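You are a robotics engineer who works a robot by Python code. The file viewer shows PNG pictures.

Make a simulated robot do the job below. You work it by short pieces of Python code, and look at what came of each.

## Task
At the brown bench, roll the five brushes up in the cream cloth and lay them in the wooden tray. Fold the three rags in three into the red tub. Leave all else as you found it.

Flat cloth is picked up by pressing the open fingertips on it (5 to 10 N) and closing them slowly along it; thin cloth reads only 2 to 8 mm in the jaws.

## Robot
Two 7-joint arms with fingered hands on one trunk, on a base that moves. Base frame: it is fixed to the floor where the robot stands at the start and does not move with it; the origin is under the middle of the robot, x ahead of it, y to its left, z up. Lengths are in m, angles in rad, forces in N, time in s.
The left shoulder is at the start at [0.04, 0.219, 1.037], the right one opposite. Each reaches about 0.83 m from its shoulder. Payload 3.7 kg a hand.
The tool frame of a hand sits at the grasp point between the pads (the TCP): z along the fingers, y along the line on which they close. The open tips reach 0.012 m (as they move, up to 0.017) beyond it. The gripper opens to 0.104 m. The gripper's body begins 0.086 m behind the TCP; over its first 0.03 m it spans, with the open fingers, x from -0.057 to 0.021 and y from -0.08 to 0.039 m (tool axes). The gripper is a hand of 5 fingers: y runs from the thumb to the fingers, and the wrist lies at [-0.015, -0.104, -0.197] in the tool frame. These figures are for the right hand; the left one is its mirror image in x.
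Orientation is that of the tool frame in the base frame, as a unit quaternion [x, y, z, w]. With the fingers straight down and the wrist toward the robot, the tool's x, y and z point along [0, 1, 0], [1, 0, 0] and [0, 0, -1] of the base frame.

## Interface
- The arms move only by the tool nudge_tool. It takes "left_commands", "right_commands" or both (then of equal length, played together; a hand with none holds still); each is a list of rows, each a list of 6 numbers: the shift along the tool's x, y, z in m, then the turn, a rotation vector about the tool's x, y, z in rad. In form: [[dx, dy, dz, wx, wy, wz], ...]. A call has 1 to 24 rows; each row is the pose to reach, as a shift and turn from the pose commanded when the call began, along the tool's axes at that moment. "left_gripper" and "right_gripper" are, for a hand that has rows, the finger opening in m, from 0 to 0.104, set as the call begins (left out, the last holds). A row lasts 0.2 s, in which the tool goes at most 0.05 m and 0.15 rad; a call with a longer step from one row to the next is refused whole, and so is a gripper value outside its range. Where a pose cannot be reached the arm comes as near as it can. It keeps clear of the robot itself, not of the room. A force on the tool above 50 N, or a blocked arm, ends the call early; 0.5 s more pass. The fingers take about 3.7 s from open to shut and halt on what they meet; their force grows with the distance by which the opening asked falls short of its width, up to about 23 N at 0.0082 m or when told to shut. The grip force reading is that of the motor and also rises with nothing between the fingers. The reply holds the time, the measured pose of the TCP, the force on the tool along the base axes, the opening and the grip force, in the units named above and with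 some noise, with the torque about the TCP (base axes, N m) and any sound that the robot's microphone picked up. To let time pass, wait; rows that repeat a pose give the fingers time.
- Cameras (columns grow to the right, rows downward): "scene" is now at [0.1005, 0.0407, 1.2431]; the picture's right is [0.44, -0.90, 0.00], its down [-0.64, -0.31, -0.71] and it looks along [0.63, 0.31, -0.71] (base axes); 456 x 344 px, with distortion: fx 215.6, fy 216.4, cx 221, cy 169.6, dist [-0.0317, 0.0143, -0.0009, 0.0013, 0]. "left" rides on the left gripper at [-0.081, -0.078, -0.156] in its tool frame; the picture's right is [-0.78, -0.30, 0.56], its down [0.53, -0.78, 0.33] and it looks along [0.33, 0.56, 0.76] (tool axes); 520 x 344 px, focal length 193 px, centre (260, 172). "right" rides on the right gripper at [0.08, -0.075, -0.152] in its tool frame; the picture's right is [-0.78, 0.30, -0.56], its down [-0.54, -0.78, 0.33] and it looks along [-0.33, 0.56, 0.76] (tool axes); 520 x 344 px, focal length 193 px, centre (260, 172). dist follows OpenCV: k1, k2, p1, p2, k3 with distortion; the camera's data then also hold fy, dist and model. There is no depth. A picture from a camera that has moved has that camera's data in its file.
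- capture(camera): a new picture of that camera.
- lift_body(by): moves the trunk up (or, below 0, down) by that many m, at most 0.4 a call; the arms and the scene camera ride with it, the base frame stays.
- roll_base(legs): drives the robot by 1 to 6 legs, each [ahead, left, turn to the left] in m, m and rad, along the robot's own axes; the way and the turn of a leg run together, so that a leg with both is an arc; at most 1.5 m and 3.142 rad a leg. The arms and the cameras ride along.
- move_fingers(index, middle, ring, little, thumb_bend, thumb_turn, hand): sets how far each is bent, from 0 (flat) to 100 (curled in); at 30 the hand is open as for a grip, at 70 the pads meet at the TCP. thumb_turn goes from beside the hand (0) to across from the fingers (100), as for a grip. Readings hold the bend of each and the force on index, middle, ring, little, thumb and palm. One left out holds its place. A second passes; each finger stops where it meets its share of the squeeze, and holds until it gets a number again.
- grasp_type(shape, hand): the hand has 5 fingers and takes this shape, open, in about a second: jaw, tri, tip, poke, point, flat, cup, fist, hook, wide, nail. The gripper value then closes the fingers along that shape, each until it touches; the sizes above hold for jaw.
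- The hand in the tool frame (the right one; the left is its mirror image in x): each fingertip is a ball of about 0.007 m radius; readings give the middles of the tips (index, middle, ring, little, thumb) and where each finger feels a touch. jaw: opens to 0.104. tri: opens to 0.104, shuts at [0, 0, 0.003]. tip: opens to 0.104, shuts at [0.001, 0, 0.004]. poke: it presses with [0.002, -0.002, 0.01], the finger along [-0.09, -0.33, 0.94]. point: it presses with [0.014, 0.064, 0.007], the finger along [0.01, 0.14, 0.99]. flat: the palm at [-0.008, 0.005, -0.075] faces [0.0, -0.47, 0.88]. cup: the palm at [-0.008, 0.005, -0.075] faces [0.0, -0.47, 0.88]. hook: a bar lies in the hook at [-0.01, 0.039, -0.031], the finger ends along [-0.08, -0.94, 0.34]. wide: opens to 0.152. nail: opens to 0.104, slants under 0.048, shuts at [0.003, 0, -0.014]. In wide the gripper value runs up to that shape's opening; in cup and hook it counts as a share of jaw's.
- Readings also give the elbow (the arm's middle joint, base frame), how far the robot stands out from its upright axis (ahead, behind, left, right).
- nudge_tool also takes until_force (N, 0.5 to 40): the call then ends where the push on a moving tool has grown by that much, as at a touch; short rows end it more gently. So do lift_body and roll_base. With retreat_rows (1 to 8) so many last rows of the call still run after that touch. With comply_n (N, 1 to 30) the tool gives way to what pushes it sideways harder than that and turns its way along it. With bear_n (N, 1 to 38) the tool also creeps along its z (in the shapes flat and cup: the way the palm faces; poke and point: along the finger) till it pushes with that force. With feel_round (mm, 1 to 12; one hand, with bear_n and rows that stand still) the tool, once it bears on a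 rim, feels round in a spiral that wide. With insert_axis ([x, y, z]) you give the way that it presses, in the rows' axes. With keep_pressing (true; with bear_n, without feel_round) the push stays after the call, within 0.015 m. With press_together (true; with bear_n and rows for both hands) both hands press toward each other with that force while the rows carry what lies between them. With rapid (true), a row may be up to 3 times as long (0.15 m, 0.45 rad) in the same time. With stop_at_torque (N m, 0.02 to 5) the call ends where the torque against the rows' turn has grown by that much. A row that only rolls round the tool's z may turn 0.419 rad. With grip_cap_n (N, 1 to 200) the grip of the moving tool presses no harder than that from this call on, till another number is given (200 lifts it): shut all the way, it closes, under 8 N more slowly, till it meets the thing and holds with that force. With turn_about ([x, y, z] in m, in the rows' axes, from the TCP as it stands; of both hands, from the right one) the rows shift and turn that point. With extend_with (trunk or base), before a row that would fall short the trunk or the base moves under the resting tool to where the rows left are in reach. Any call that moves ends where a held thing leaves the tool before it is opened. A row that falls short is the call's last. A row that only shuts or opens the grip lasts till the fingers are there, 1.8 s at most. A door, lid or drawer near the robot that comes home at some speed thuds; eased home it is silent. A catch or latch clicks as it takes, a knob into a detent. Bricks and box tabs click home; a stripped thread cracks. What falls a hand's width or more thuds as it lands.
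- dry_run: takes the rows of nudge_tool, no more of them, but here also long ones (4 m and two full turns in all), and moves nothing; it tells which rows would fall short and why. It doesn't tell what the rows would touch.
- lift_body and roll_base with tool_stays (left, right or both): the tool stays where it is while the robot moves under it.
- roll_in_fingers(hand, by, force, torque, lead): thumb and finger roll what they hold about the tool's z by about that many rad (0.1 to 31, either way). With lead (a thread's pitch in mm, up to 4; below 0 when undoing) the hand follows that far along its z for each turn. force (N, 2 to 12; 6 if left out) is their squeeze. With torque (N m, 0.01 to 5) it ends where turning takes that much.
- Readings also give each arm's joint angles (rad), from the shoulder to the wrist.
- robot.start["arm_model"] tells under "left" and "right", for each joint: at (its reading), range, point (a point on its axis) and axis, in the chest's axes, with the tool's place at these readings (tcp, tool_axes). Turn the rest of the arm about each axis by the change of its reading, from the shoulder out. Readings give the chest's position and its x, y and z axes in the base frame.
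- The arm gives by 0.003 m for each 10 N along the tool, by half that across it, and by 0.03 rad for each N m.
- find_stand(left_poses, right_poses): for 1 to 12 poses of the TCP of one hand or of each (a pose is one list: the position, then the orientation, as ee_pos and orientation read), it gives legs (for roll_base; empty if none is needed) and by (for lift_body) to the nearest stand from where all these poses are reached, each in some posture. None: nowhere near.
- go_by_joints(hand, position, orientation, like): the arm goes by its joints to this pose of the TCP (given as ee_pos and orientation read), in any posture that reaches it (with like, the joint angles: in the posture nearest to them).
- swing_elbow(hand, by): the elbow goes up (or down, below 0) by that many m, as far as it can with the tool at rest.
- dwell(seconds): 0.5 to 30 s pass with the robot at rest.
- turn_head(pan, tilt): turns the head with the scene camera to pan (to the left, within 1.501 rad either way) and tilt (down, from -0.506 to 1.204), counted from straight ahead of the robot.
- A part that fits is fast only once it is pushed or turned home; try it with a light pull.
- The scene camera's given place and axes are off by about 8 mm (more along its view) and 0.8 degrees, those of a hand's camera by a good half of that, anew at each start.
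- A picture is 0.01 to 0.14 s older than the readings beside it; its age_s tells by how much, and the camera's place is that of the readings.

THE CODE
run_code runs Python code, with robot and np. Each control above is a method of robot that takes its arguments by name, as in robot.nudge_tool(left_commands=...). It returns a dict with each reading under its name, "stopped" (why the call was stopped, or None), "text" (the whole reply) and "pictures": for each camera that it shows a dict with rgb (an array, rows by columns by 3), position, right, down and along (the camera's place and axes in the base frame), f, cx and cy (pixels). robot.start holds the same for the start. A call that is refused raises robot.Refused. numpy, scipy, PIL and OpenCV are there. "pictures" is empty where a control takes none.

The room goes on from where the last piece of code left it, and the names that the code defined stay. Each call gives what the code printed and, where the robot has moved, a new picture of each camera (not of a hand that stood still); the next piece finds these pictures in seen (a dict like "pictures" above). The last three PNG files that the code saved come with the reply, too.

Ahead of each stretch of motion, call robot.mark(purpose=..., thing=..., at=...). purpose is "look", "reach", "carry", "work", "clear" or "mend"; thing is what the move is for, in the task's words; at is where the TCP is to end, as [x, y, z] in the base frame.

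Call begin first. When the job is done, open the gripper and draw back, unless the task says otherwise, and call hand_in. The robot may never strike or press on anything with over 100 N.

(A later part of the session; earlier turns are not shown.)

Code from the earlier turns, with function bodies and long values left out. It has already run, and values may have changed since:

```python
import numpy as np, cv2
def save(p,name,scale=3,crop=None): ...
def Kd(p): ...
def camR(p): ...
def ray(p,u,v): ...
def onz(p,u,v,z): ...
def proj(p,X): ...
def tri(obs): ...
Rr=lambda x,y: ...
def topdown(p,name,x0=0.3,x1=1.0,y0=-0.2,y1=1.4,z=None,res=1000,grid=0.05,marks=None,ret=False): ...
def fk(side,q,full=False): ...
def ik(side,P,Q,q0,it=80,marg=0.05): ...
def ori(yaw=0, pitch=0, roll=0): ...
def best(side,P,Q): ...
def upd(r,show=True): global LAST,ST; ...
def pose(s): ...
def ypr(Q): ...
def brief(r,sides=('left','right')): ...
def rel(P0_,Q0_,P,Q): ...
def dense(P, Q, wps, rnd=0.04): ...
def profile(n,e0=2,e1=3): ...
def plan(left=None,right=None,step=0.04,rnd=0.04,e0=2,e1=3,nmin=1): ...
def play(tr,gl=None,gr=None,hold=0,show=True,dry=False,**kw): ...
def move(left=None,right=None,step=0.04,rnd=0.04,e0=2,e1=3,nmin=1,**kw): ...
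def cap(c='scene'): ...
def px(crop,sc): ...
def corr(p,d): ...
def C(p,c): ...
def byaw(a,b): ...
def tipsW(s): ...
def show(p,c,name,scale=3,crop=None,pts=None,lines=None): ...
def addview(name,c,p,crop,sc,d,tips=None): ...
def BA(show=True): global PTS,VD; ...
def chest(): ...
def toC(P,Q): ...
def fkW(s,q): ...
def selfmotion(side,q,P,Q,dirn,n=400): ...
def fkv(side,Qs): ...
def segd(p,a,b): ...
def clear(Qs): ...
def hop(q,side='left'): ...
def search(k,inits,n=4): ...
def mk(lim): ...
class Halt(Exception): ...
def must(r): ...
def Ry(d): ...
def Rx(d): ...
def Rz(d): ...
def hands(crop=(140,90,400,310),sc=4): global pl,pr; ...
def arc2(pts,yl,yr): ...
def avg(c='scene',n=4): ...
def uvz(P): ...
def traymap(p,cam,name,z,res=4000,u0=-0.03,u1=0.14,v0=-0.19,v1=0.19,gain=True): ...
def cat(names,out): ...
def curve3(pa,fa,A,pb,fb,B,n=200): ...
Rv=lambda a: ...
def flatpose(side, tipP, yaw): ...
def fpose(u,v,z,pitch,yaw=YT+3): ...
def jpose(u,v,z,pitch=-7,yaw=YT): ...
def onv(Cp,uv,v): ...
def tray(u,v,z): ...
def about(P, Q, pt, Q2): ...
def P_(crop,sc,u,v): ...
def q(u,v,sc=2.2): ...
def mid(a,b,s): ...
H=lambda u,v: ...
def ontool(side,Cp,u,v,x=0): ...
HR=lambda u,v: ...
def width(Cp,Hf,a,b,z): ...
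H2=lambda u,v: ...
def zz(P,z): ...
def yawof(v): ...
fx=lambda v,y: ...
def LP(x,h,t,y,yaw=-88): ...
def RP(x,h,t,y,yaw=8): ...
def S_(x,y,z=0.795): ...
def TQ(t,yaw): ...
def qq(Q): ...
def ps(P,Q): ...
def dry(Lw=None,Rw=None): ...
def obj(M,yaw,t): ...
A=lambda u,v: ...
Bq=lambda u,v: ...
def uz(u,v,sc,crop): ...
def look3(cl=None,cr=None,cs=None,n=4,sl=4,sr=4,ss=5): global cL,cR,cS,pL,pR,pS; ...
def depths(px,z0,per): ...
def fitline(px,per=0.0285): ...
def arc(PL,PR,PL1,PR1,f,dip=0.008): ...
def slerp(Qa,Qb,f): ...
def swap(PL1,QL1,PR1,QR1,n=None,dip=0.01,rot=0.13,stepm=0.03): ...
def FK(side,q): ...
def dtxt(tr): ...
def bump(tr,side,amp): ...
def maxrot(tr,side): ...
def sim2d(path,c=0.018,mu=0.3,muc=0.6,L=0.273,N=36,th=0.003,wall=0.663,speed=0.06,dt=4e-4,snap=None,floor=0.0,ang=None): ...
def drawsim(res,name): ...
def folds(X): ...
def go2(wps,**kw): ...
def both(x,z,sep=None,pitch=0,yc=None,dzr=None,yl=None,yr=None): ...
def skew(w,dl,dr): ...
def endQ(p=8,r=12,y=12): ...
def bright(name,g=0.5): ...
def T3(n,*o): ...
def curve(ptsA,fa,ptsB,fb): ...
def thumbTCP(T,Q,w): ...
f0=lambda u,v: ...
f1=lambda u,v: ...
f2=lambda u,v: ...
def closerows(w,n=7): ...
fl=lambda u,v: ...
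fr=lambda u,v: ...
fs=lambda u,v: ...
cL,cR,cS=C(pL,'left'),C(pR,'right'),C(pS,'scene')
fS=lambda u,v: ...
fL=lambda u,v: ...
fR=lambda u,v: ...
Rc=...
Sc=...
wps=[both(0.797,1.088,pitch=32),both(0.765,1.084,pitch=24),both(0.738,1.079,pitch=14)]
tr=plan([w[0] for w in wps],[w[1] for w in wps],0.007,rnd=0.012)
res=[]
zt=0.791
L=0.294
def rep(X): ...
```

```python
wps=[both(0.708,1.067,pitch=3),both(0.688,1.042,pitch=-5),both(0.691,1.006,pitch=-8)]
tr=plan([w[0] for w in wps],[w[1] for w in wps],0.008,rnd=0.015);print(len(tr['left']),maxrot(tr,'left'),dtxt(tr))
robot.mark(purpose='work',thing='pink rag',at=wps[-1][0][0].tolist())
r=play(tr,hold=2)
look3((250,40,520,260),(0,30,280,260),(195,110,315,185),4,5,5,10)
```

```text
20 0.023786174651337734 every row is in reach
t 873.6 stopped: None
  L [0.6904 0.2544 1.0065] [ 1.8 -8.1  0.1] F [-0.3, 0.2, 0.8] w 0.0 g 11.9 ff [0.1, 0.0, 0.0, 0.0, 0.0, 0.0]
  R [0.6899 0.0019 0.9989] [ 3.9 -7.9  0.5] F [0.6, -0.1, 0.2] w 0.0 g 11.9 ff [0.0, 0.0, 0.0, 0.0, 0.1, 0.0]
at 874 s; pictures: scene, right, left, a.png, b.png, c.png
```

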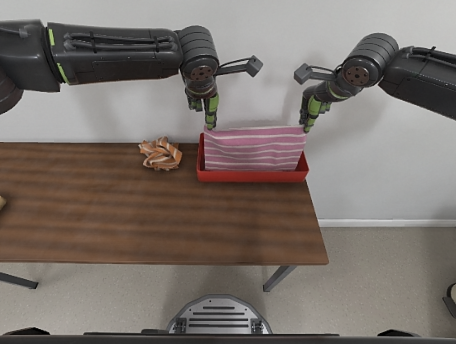

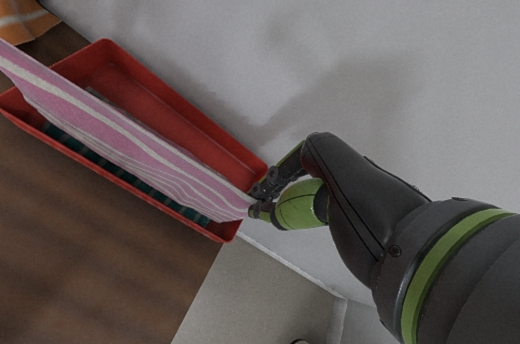

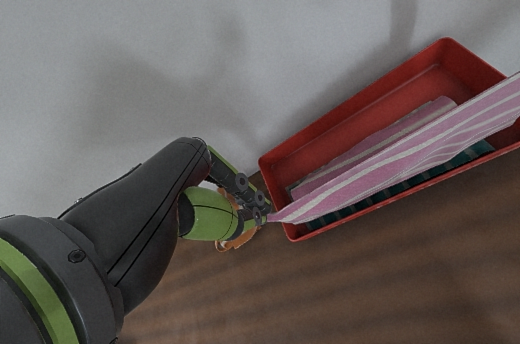

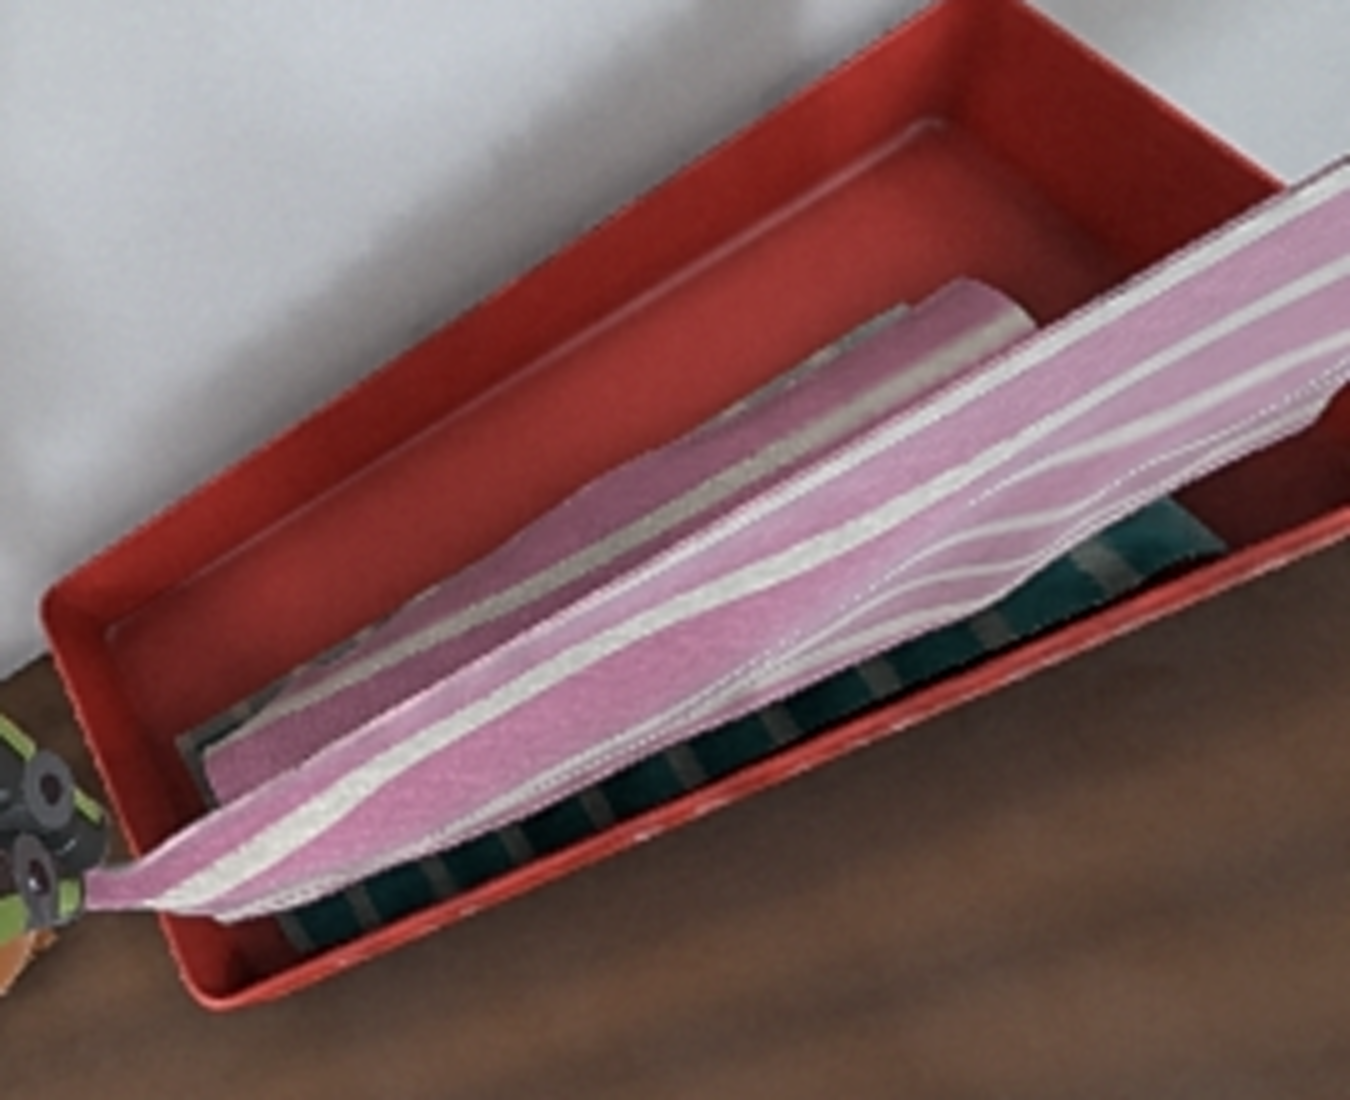

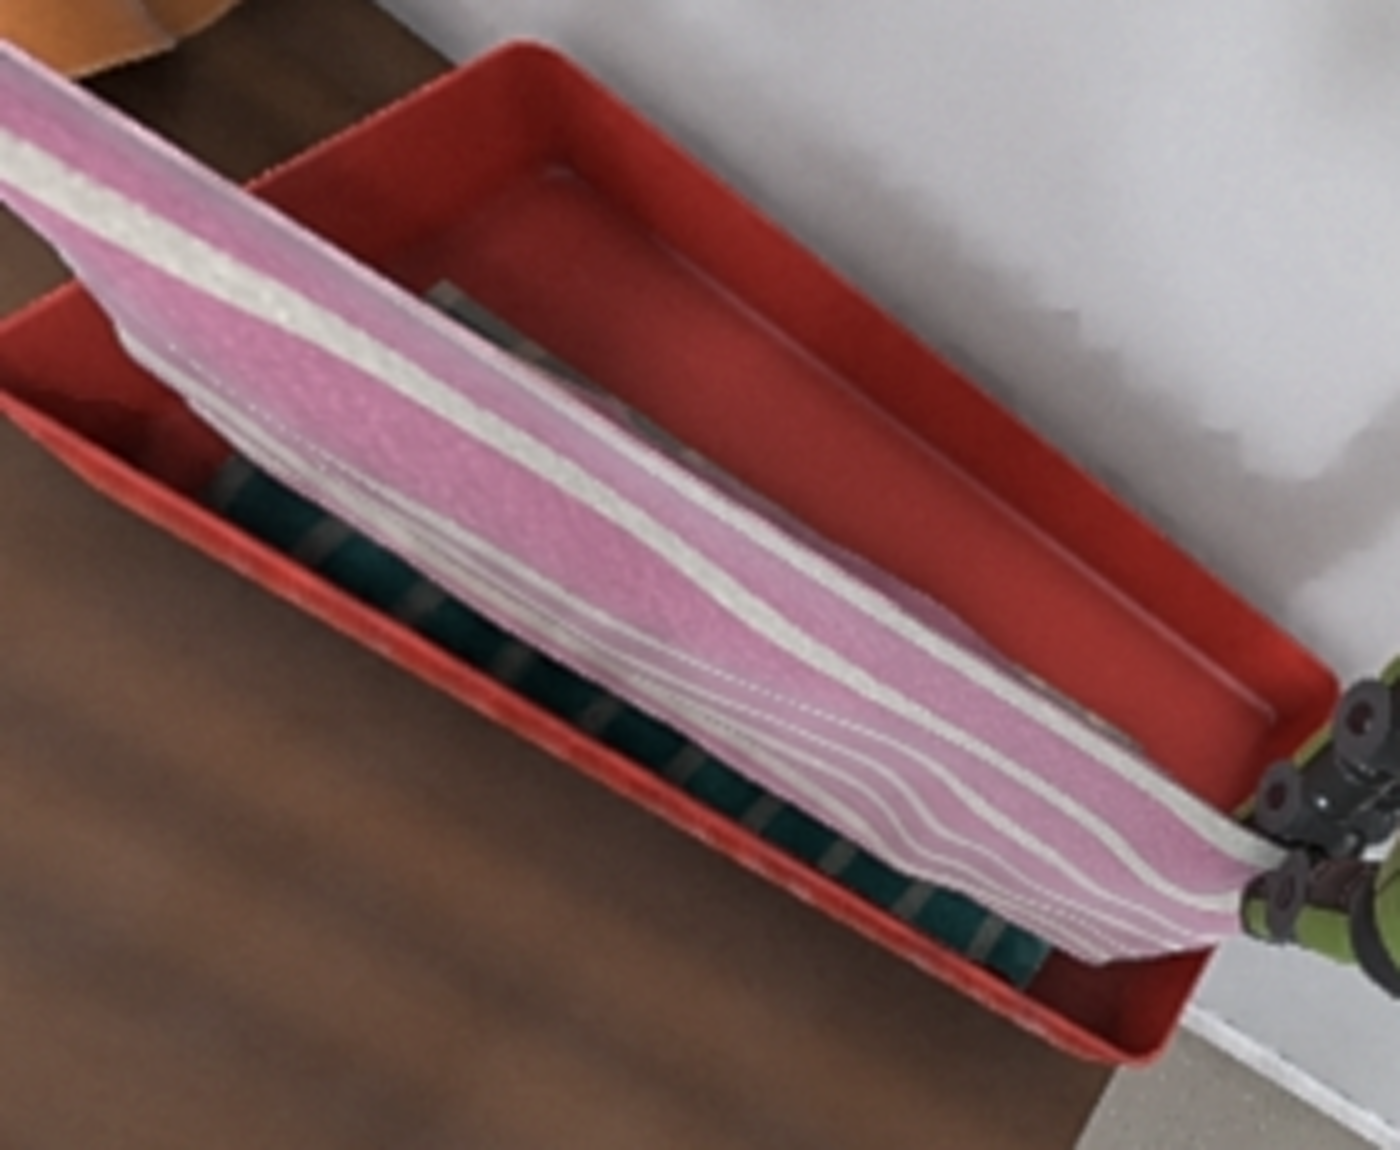

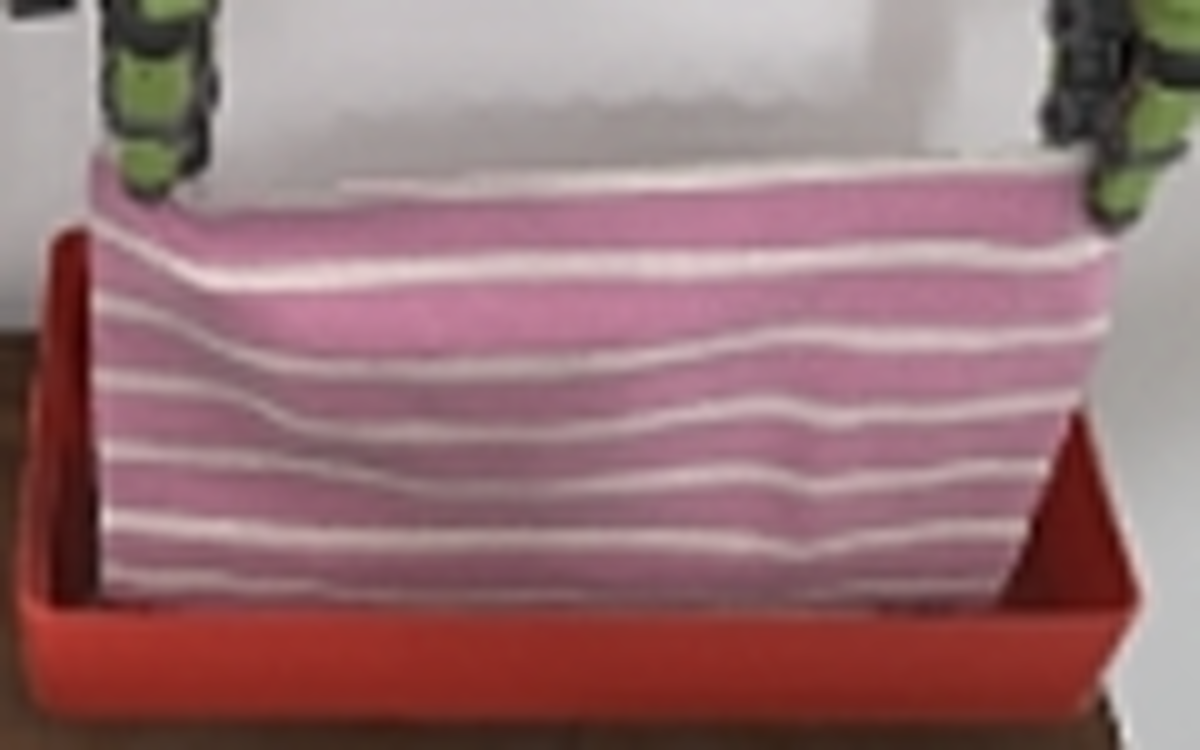

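```python
wps=[both(0.779,0.925,pitch=12),both(0.781,0.895,pitch=12)]
tr=plan([w[0] for w in wps],[w[1] for w in wps],0.010,rnd=0.015);print(len(tr['left']),maxrot(tr,'left'),dtxt(tr))
robot.mark(purpose='work',thing='pink rag',at=wps[-1][0][0].tolist())
r=play(tr,hold=1)
look3((200,0,520,344),(0,0,320,344),(195,115,315,190),4,3,3,10)
```

```text
17 0.02807835466054217 every row is in reach
t 877.4 stopped: None
  L [0.7799 0.2537 0.8942] [ 1.7 11.8 -0.6] F [0.0, -0.6, 0.8] w 0.0 g 12.1 ff [0.0, 0.1, 0.0, 0.0, 0.0, 0.0]
  R [0.781  0.0021 0.8876] [ 4.  11.7 -0.7] F [0.6, 0.1, 0.2] w 0.0 g 11.5 ff [0.0, 0.0, 0.0, 0.1, 0.0, 0.0]
at 878 s; pictures: scene, right, left, a.png, b.png, c.png
```

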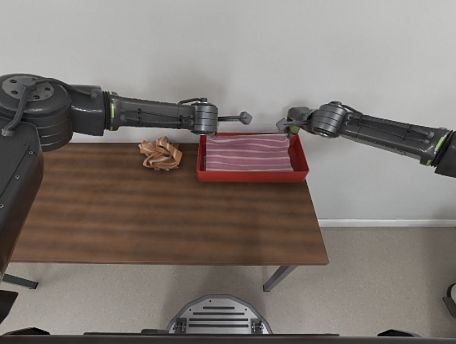

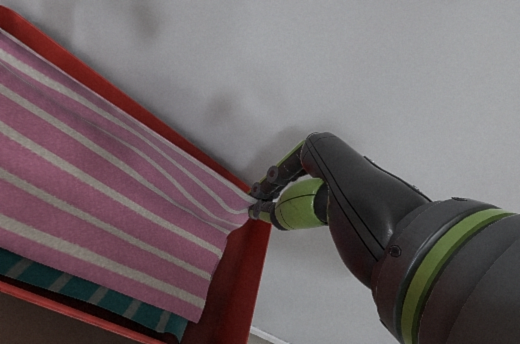

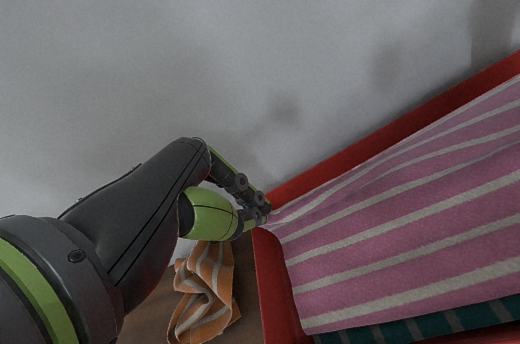

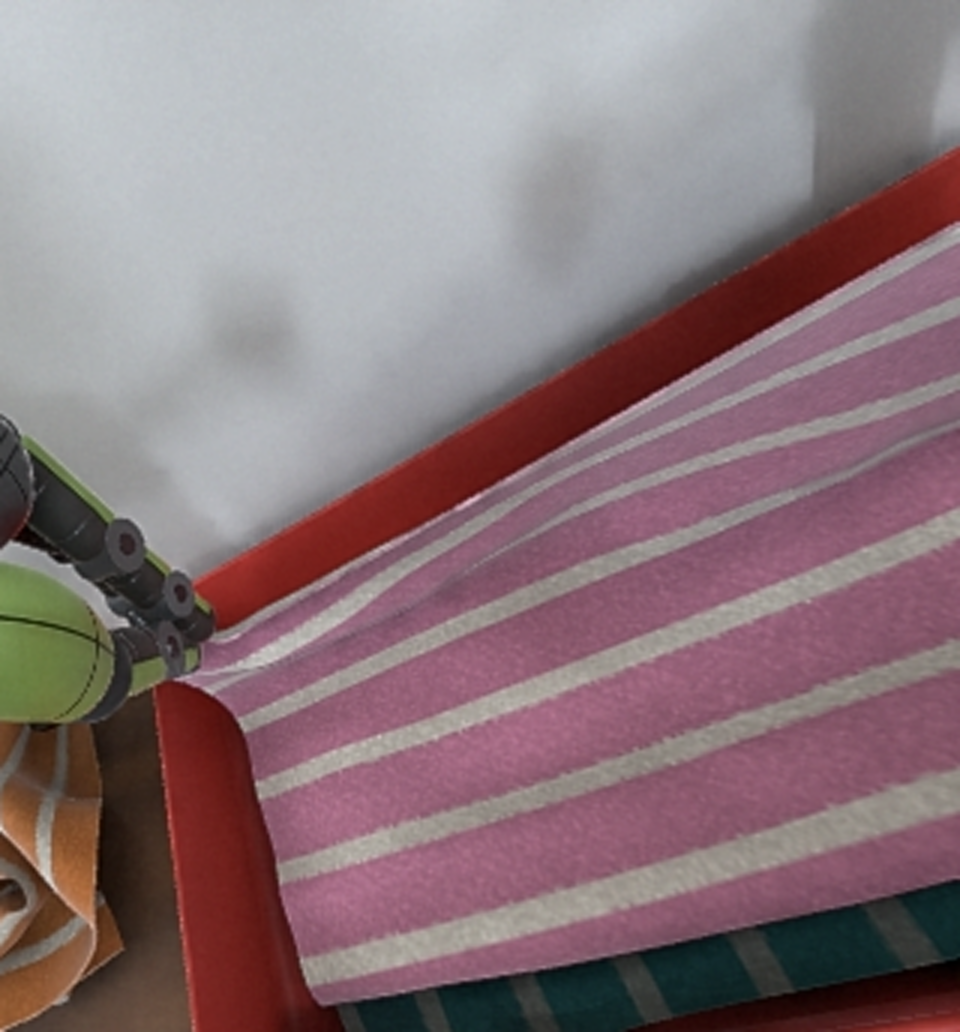

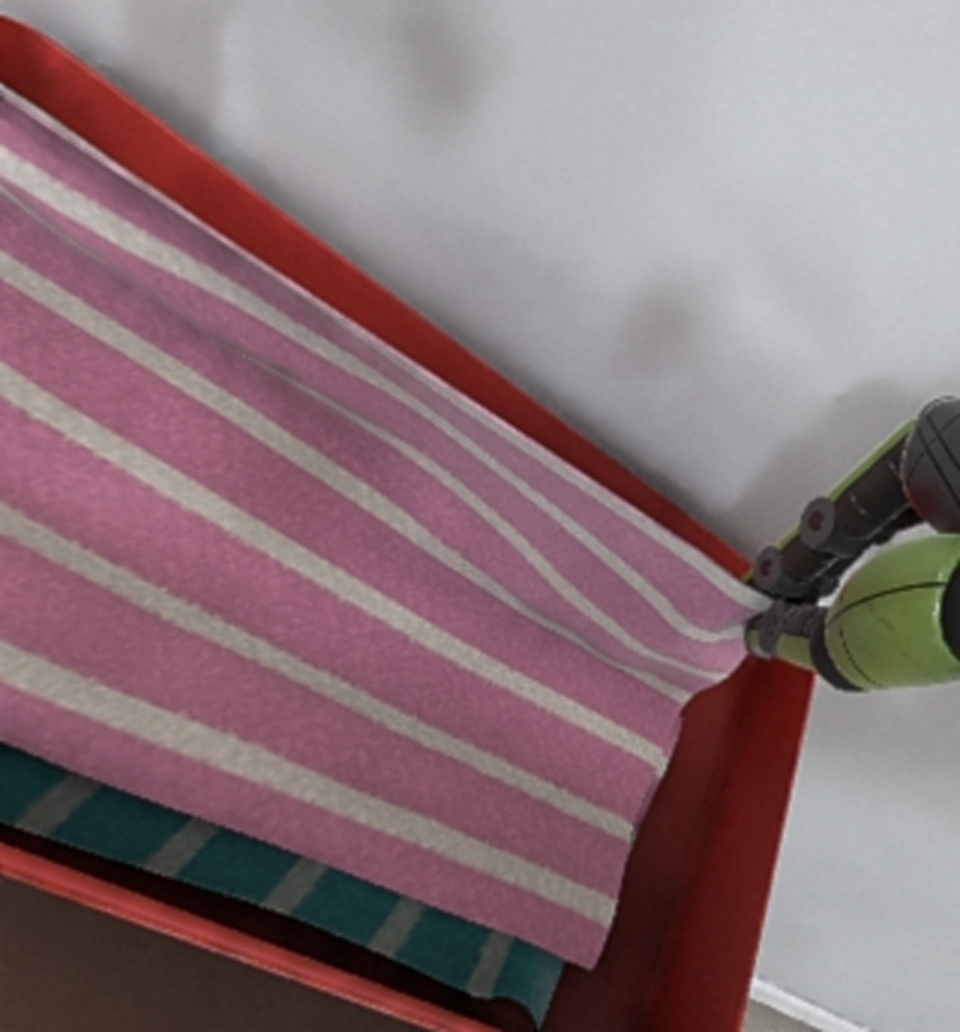

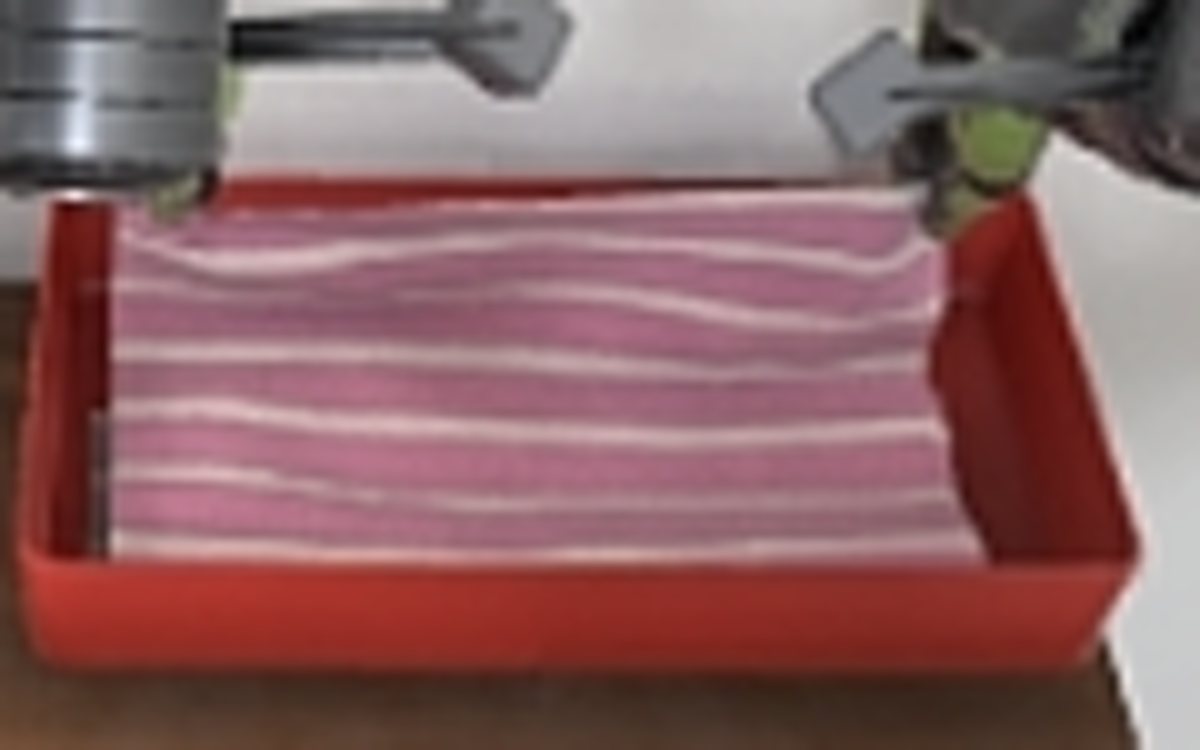

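```python
fS=lambda u,v:(cS,*uz(u,v,10,(195,115)))
fL=lambda u,v:(cL,*uz(u,v,3,(200,0)))
fR=lambda u,v:(cR,*uz(u,v,3,(0,0)))
print('right ends 2..6')
for a,b in zip([(940,305),(928,360),(942,428),(957,493),(978,542)],[(718,680),(688,698),(663,762),(630,828),(612,915)]):T3('',fS(*a),fR(*b))
print('left ends 3..6')
for a,b in zip([(110,352),(110,412),(110,475),(110,540)],[(242,722),(258,790),(278,872),(305,970)]):T3('',fS(*a),fL(*b))
Ls={3:[(242,722),(450,635),(600,570),(750,510),(950,425)],4:[(258,790),(450,725),(600,662),(750,605),(950,522)],5:[(278,872),(450,820),(600,775),(750,725),(950,655)],6:[(305,970),(450,935),(600,897),(750,855),(950,790)]}
Ss={3:[(400,350),(550,360)],4:[(400,424),(550,428)],5:[(400,498),(550,504)],6:[(400,553),(550,557)]}
for k in Ls:print(k);curve(Ss[k],fS,Ls[k],fL)
for p in [(325,1004),(500,975),(750,925),(950,880)]:print('fold L',onz(*fL(*p),0.803).round(4))
for p in [(0,742),(200,820),(400,897),(590,968)]:print('fold R',onz(*fR(*p),0.803).round(4))
```

```text
right ends 2..6
 [ 0.777  -0.0086  0.8359] [0.0009, 0.0009]
 [ 0.7821 -0.0133  0.8023] [0.0011, 0.0011]
 [ 0.7553 -0.0154  0.7959] [0.0006, 0.0006]
 [ 0.7295 -0.016   0.7907] [0.0018, 0.0018]
 [ 0.7001 -0.0163  0.8007] [0.0004, 0.0004]
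left ends 3..6
 [0.7866 0.2828 0.8002] [0.0002, 0.0002]
 [0.7558 0.2813 0.8025] [0.0004, 0.0004]
 [0.7253 0.2799 0.8045] [0.0005, 0.0005]
 [0.6958 0.2782 0.8056] [0.0001, 0.0001]
3
   (400, 350) [0.7769 0.1781 0.8122] 0.0001 1.11
   (550, 360) [0.7783 0.1237 0.8058] 0.0001 2.15
4
   (400, 424) [0.7525 0.1782 0.8002] 0.0 1.4
   (550, 428) [0.7531 0.1246 0.7976] 0.0001 2.52
5
   (400, 498) [0.7245 0.1789 0.7932] 0.0001 1.74
   (550, 504) [0.7244 0.1261 0.7903] 0.0 2.97
6
   (400, 553) [0.6946 0.1803 0.8006] 0.0001 2.1
   (550, 557) [0.696  0.129  0.7969] 0.0 3.37
fold L [0.6864 0.2754 0.803 ]
fold L [0.6834 0.2188 0.803 ]
fold L [0.6817 0.1564 0.803 ]
fold L [0.6814 0.117  0.803 ]
fold R [0.6809 0.1458 0.803 ]
fold R [0.6817 0.1018 0.803 ]
fold R [0.6829 0.0484 0.803 ]
fold R [ 0.6848 -0.0143  0.803 ]
at 878 s; pictures: none, as the robot has not moved
```

```python
wps=[both(0.742,0.879,pitch=14),both(0.702,0.856,pitch=16)]
tr=plan([w[0] for w in wps],[w[1] for w in wps],0.009,rnd=0.015);print(len(tr['left']),maxrot(tr,'left'),dtxt(tr))
robot.mark(purpose='work',thing='pink rag',at=wps[-1][0][0].tolist())
r=play(tr,hold=1)
look3((200,0,520,344),(0,0,320,344),(195,115,315,190),4,3,3,10)
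```

```text
12 0.007920249191883803 every row is in reach
t 880.6 stopped: None
  L [0.7025 0.2547 0.8569] [ 2.1 15.8 -0.7] F [-0.3, -0.8, 0.7] w 0.0 g 12.0 ff [0.0, 0.0, 0.0, 0.0, 0.0, 0.0]
  R [0.7014 0.0014 0.8488] [ 4.2 16.1 -1.3] F [1.1, -0.1, 0.1] w 0.0 g 12.4 ff [0.0, 0.0, 0.0, 0.0, 0.1, 0.0]
at 881 s; pictures: scene, right, left, a.png, b.png, c.png
```

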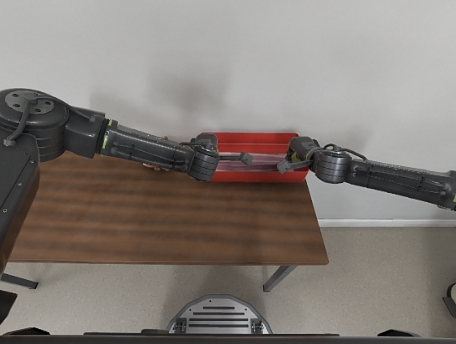

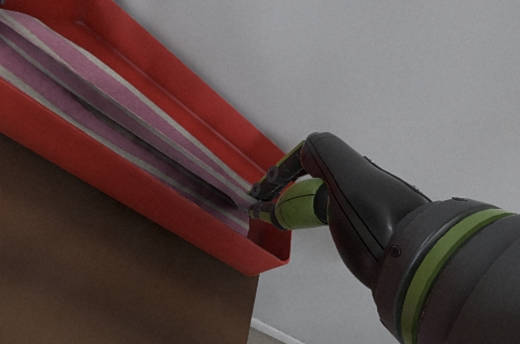

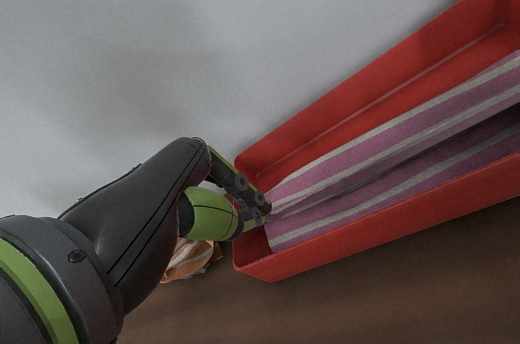

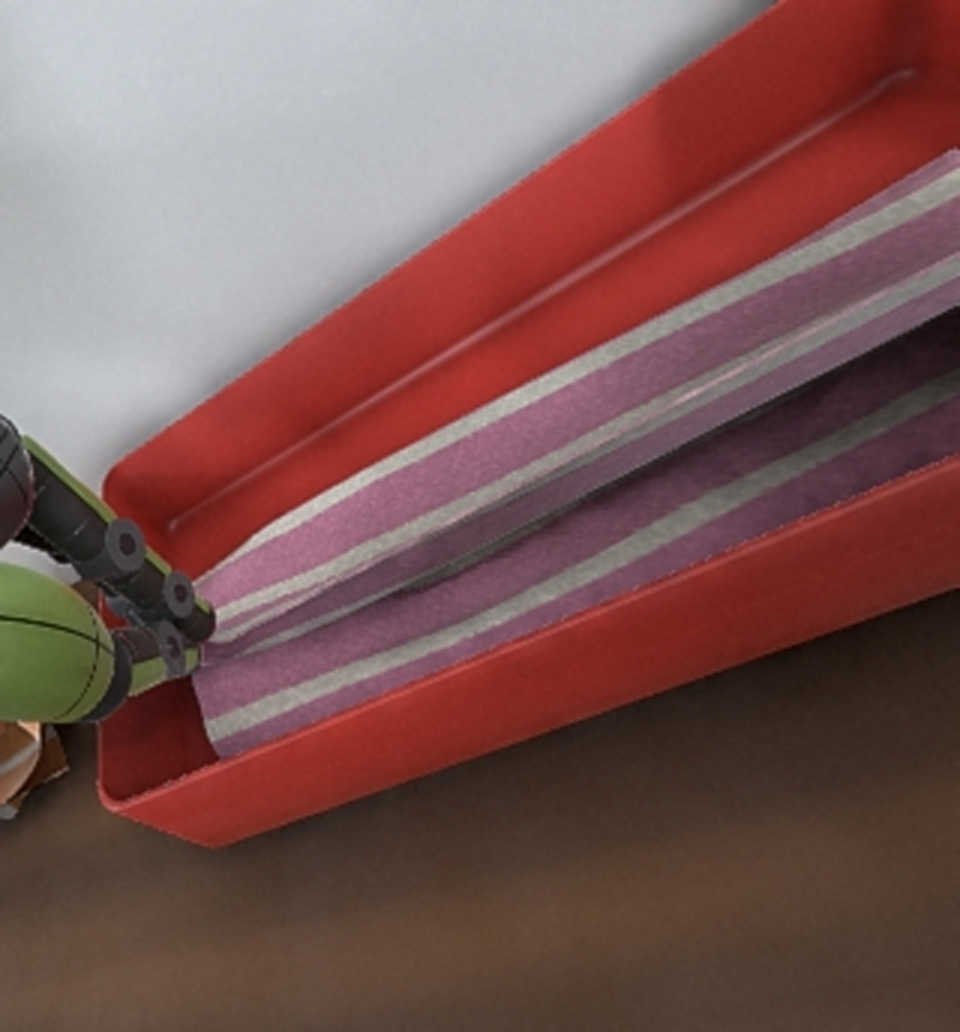

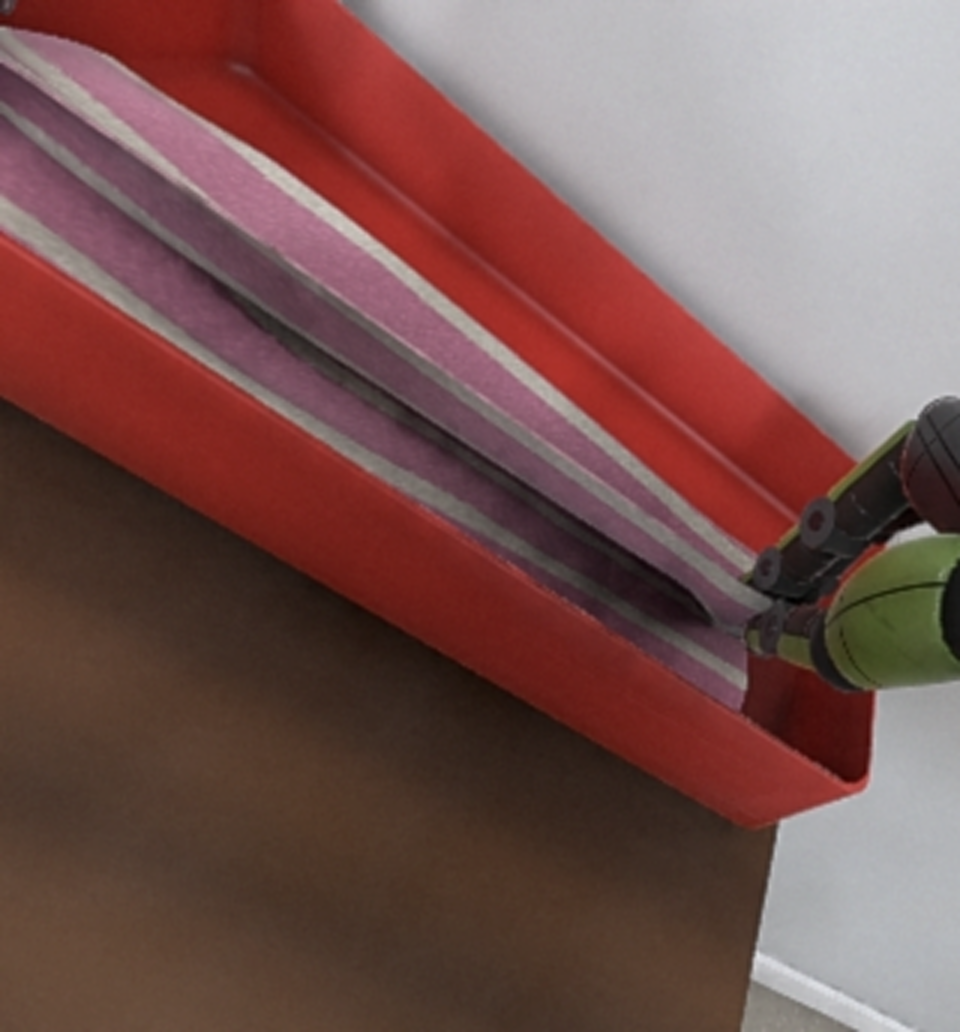

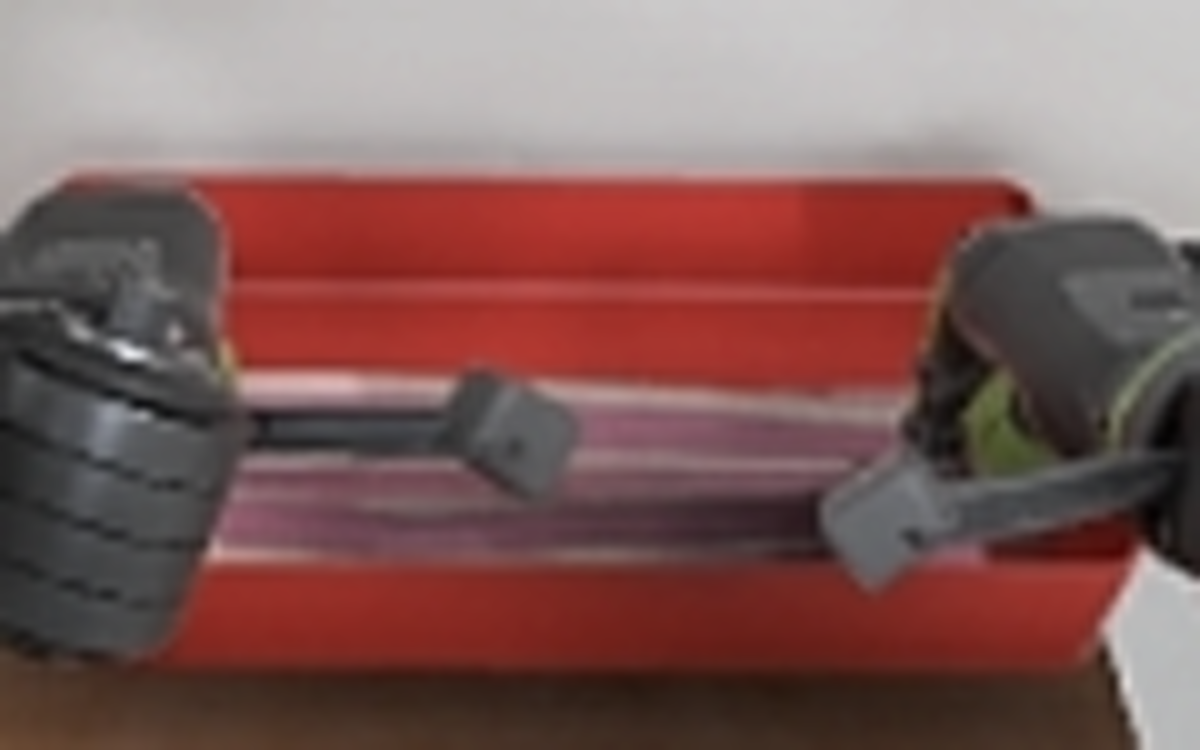

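```python
wps=[both(0.694,0.851,pitch=20)]
robot.mark(purpose='work',thing='pink rag',at=wps[-1][0][0].tolist())
r=go2(wps,step=0.006,e0=1,e1=1)
robot.mark(purpose='clear',thing='pink rag',at=[0.70,0.256,0.95])
rows=[[0,0.007*min((i+1)/4,1),-0.006*min((i+1)/5,1),0,0,0] for i in range(6)]
r=upd(robot.nudge_tool(left_commands=rows,right_commands=rows,left_gripper=0.024,right_gripper=0.024))
wps=[both(0.692,0.885,pitch=20),both(0.69,0.95,pitch=8)]
r=go2(wps,step=0.014,hold=1)
look3((200,0,520,344),(0,0,320,344),(195,115,315,190),4,3,3,10)
```

```text
t 882.1 stopped: None
  L [0.6942 0.2545 0.8505] [ 2.1 20.  -0.5] F [-0.2, -1.0, 0.6] w 0.0 g 12.2 ff [0.0, 0.0, 0.1, 0.0, 0.1, 0.0]
  R [0.6942 0.0013 0.8441] [ 3.6 19.8 -1.3] F [1.0, -0.1, 0.6] w 0.0 g 12.0 ff [0.1, 0.1, 0.1, 0.0, 0.1, 0.0]
t 883.4 stopped: None
  L [0.6983 0.2546 0.8588] [ 2.1 20.  -0.4] F [-0.1, -0.2, 0.5] w 0.0244 g 0.0 ff [0.1, 0.0, 0.0, 0.0, 0.1, 0.1]
  R [0.699  0.001  0.8525] [ 3.5 19.8 -1.4] F [1.1, -1.0, 0.3] w 0.0252 g 0.1 ff [0.1, 0.1, 0.1, 0.0, 0.0, 0.1]
t 885.5 stopped: None
  L [0.6899 0.2545 0.9503] [ 1.8  8.3 -0.3] F [-0.1, 0.1, 0.5] w 0.0244 g 0.0 ff [0.0, 0.1, 0.0, 0.0, 0.0, 0.0]
  R [0.6892 0.002  0.9423] [ 4.   7.9 -0.2] F [0.9, -0.3, 0.0] w 0.0252 g 0.2 ff [0.0, 0.1, 0.1, 0.0, 0.1, 0.0]
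at 886 s; pictures: scene, right, left, a.png, b.png, c.png
```

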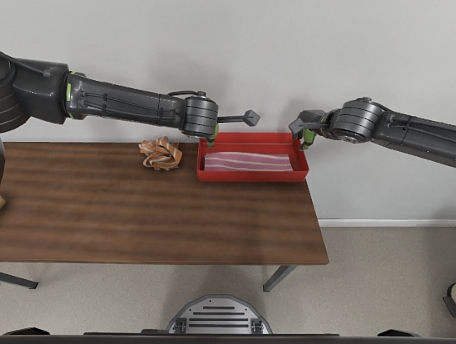

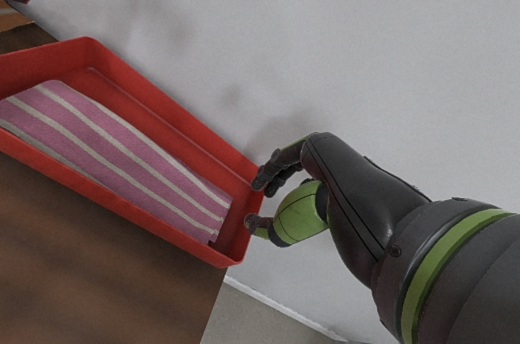

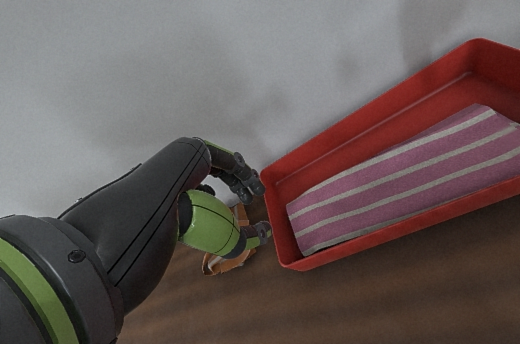

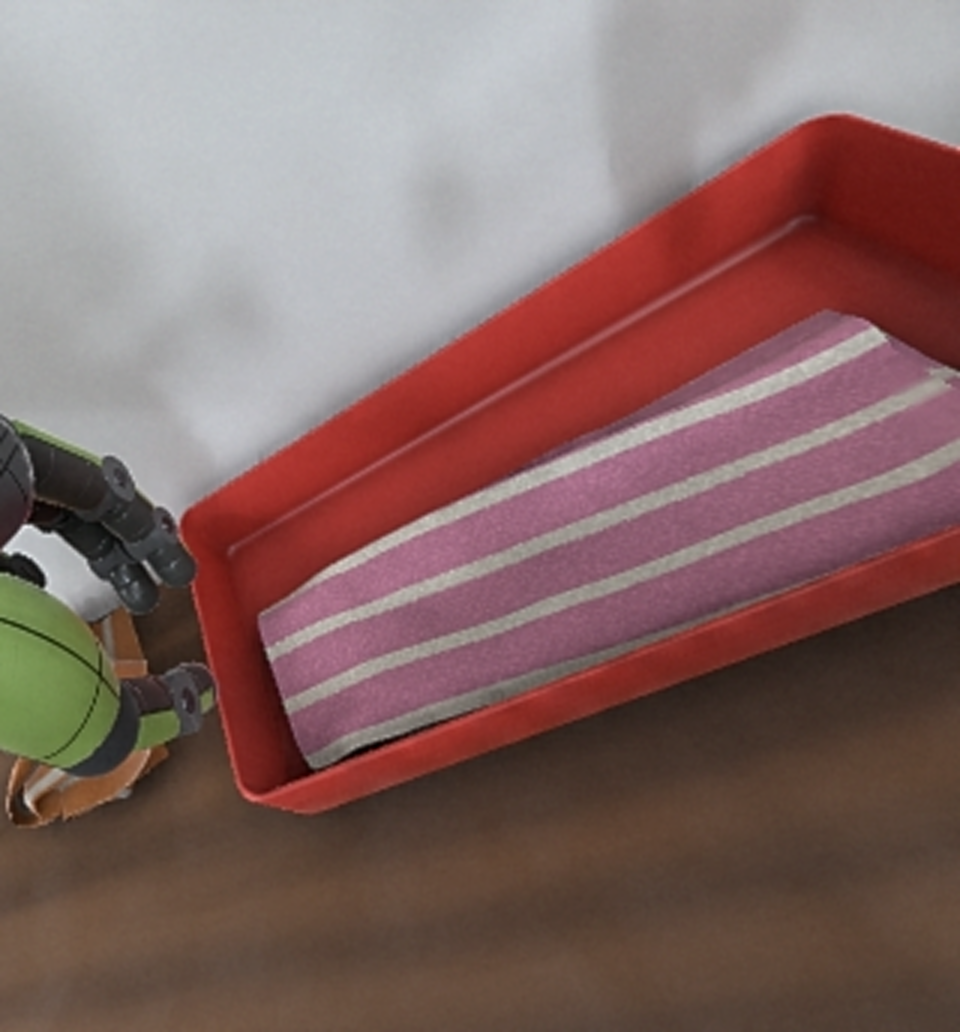

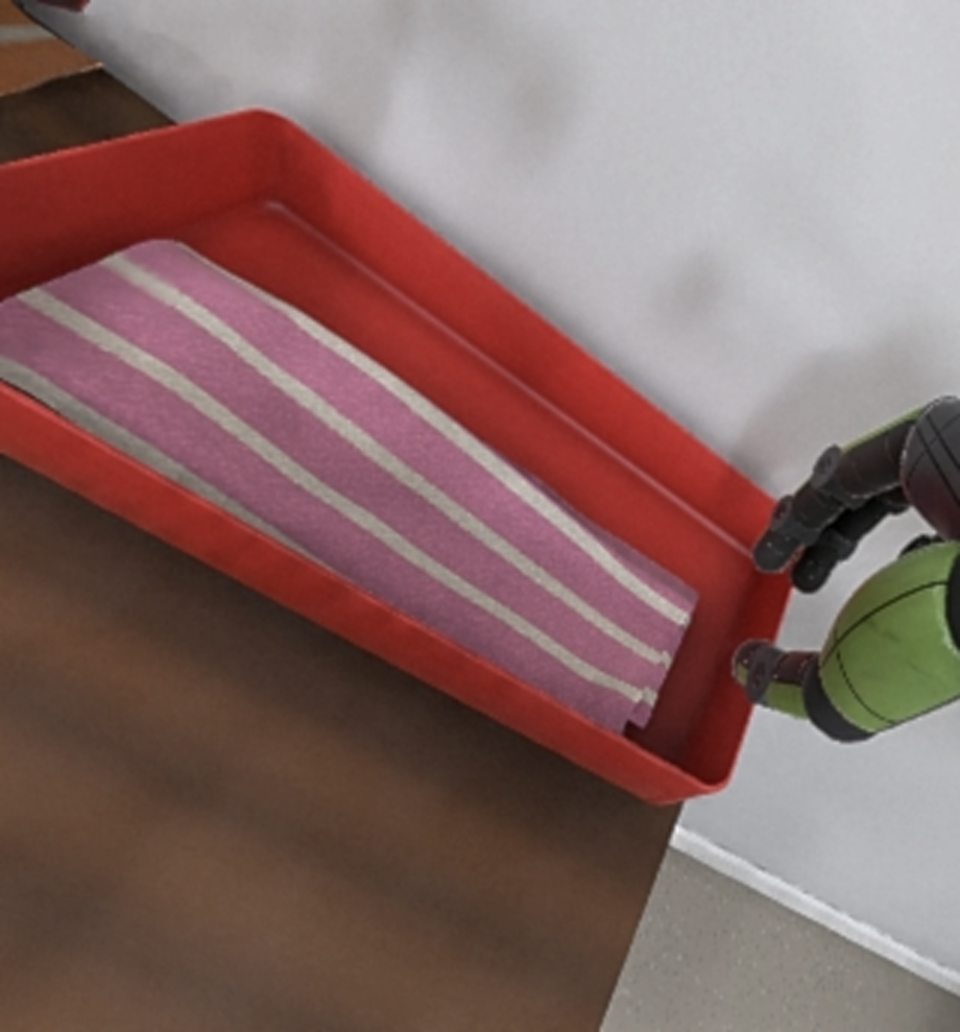

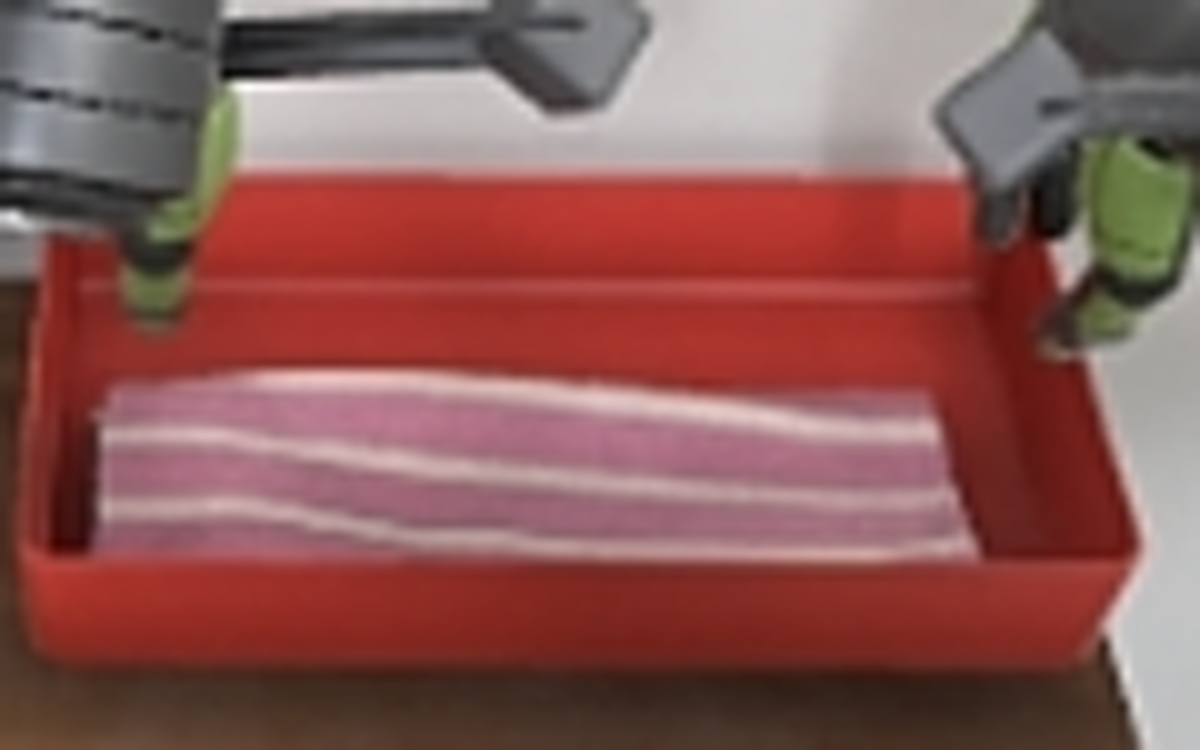

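```python
fS=lambda u,v:(cS,*uz(u,v,10,(195,115)))
fL=lambda u,v:(cL,*uz(u,v,3,(200,0)))
fR=lambda u,v:(cR,*uz(u,v,3,(0,0)))
print('left ends')
T3('s2',fS(103,437),fL(268,652),fR(108,260));T3('s1',fS(100,510),fL(285,707),fR(22,293));T3('far',fS(110,388),fL(260,615),fR(160,240))
print('right ends')
T3('far',fS(928,391),fL(828,311),fR(698,595));T3('s3',fS(938,430),fL(882,332),fR(688,615));T3('s2',fS(948,497),fL(945,381),fR(662,661))
Ls={3:[(320,578),(450,515),(600,445),(750,388),(882,332)],2:[(268,652),(450,582),(600,522),(750,462),(945,381)],1:[(285,707),(450,640),(600,585),(750,528),(950,452)]}
Ss={3:[(300,378),(450,384),(600,399),(750,417)],2:[(300,447),(450,467),(600,482),(750,494)],1:[(300,515),(450,541),(600,548),(750,552)]}
for k in Ls:print(k);curve(Ss[k],fS,Ls[k],fL)
pS=avg('scene',12);cS=C(pS,'scene')
show(pS,'scene','c.png',16,(130,125,195,180))
topdown(cS,'a.png',0.66,0.88,0.32,0.60,z=0.80,res=4000,grid=0.02)
```

```text
left ends
s2 [0.74   0.2826 0.8058] [0.0003, 0.0015, 0.0012]
s1 [0.7079 0.2824 0.8055] [0.0006, 0.001, 0.0006]
far [0.7612 0.2805 0.808 ] [0.0008, 0.0028, 0.0021]
right ends
far [ 0.7757 -0.0159  0.7894] [0.0014, 0.0024, 0.0011]
s3 [ 0.7513 -0.0129  0.7984] [0.0003, 0.0031, 0.0033]
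s2 [ 0.7225 -0.0117  0.7942] [0.0011, 0.0026, 0.0015]
3
   (300, 378) [0.7645 0.2137 0.809 ] 0.0001 0.29
   (450, 384) [0.7607 0.1608 0.8105] 0.0 1.02
   (600, 399) [0.7627 0.1066 0.8007] 0.0002 1.74
   (750, 417) [0.7561 0.0533 0.7991] 0.0001 2.61
2
   (300, 447) [0.7334 0.2138 0.8079] 0.0002 0.63
   (450, 467) [0.7323 0.1614 0.799 ] 0.0001 1.24
   (600, 482) [0.7297 0.1086 0.7944] 0.0001 2.02
   (750, 494) [0.7255 0.0565 0.7933] 0.0 2.92
1
   (300, 515) [0.7059 0.2142 0.805 ] 0.0001 0.74
   (450, 541) [0.7096 0.1617 0.7864] 0.0001 1.44
   (600, 548) [0.7044 0.1105 0.7894] 0.0001 2.25
   (750, 552) [0.6988 0.0602 0.7948] 0.0001 3.16
at 886 s; pictures: c.png, a.png
```

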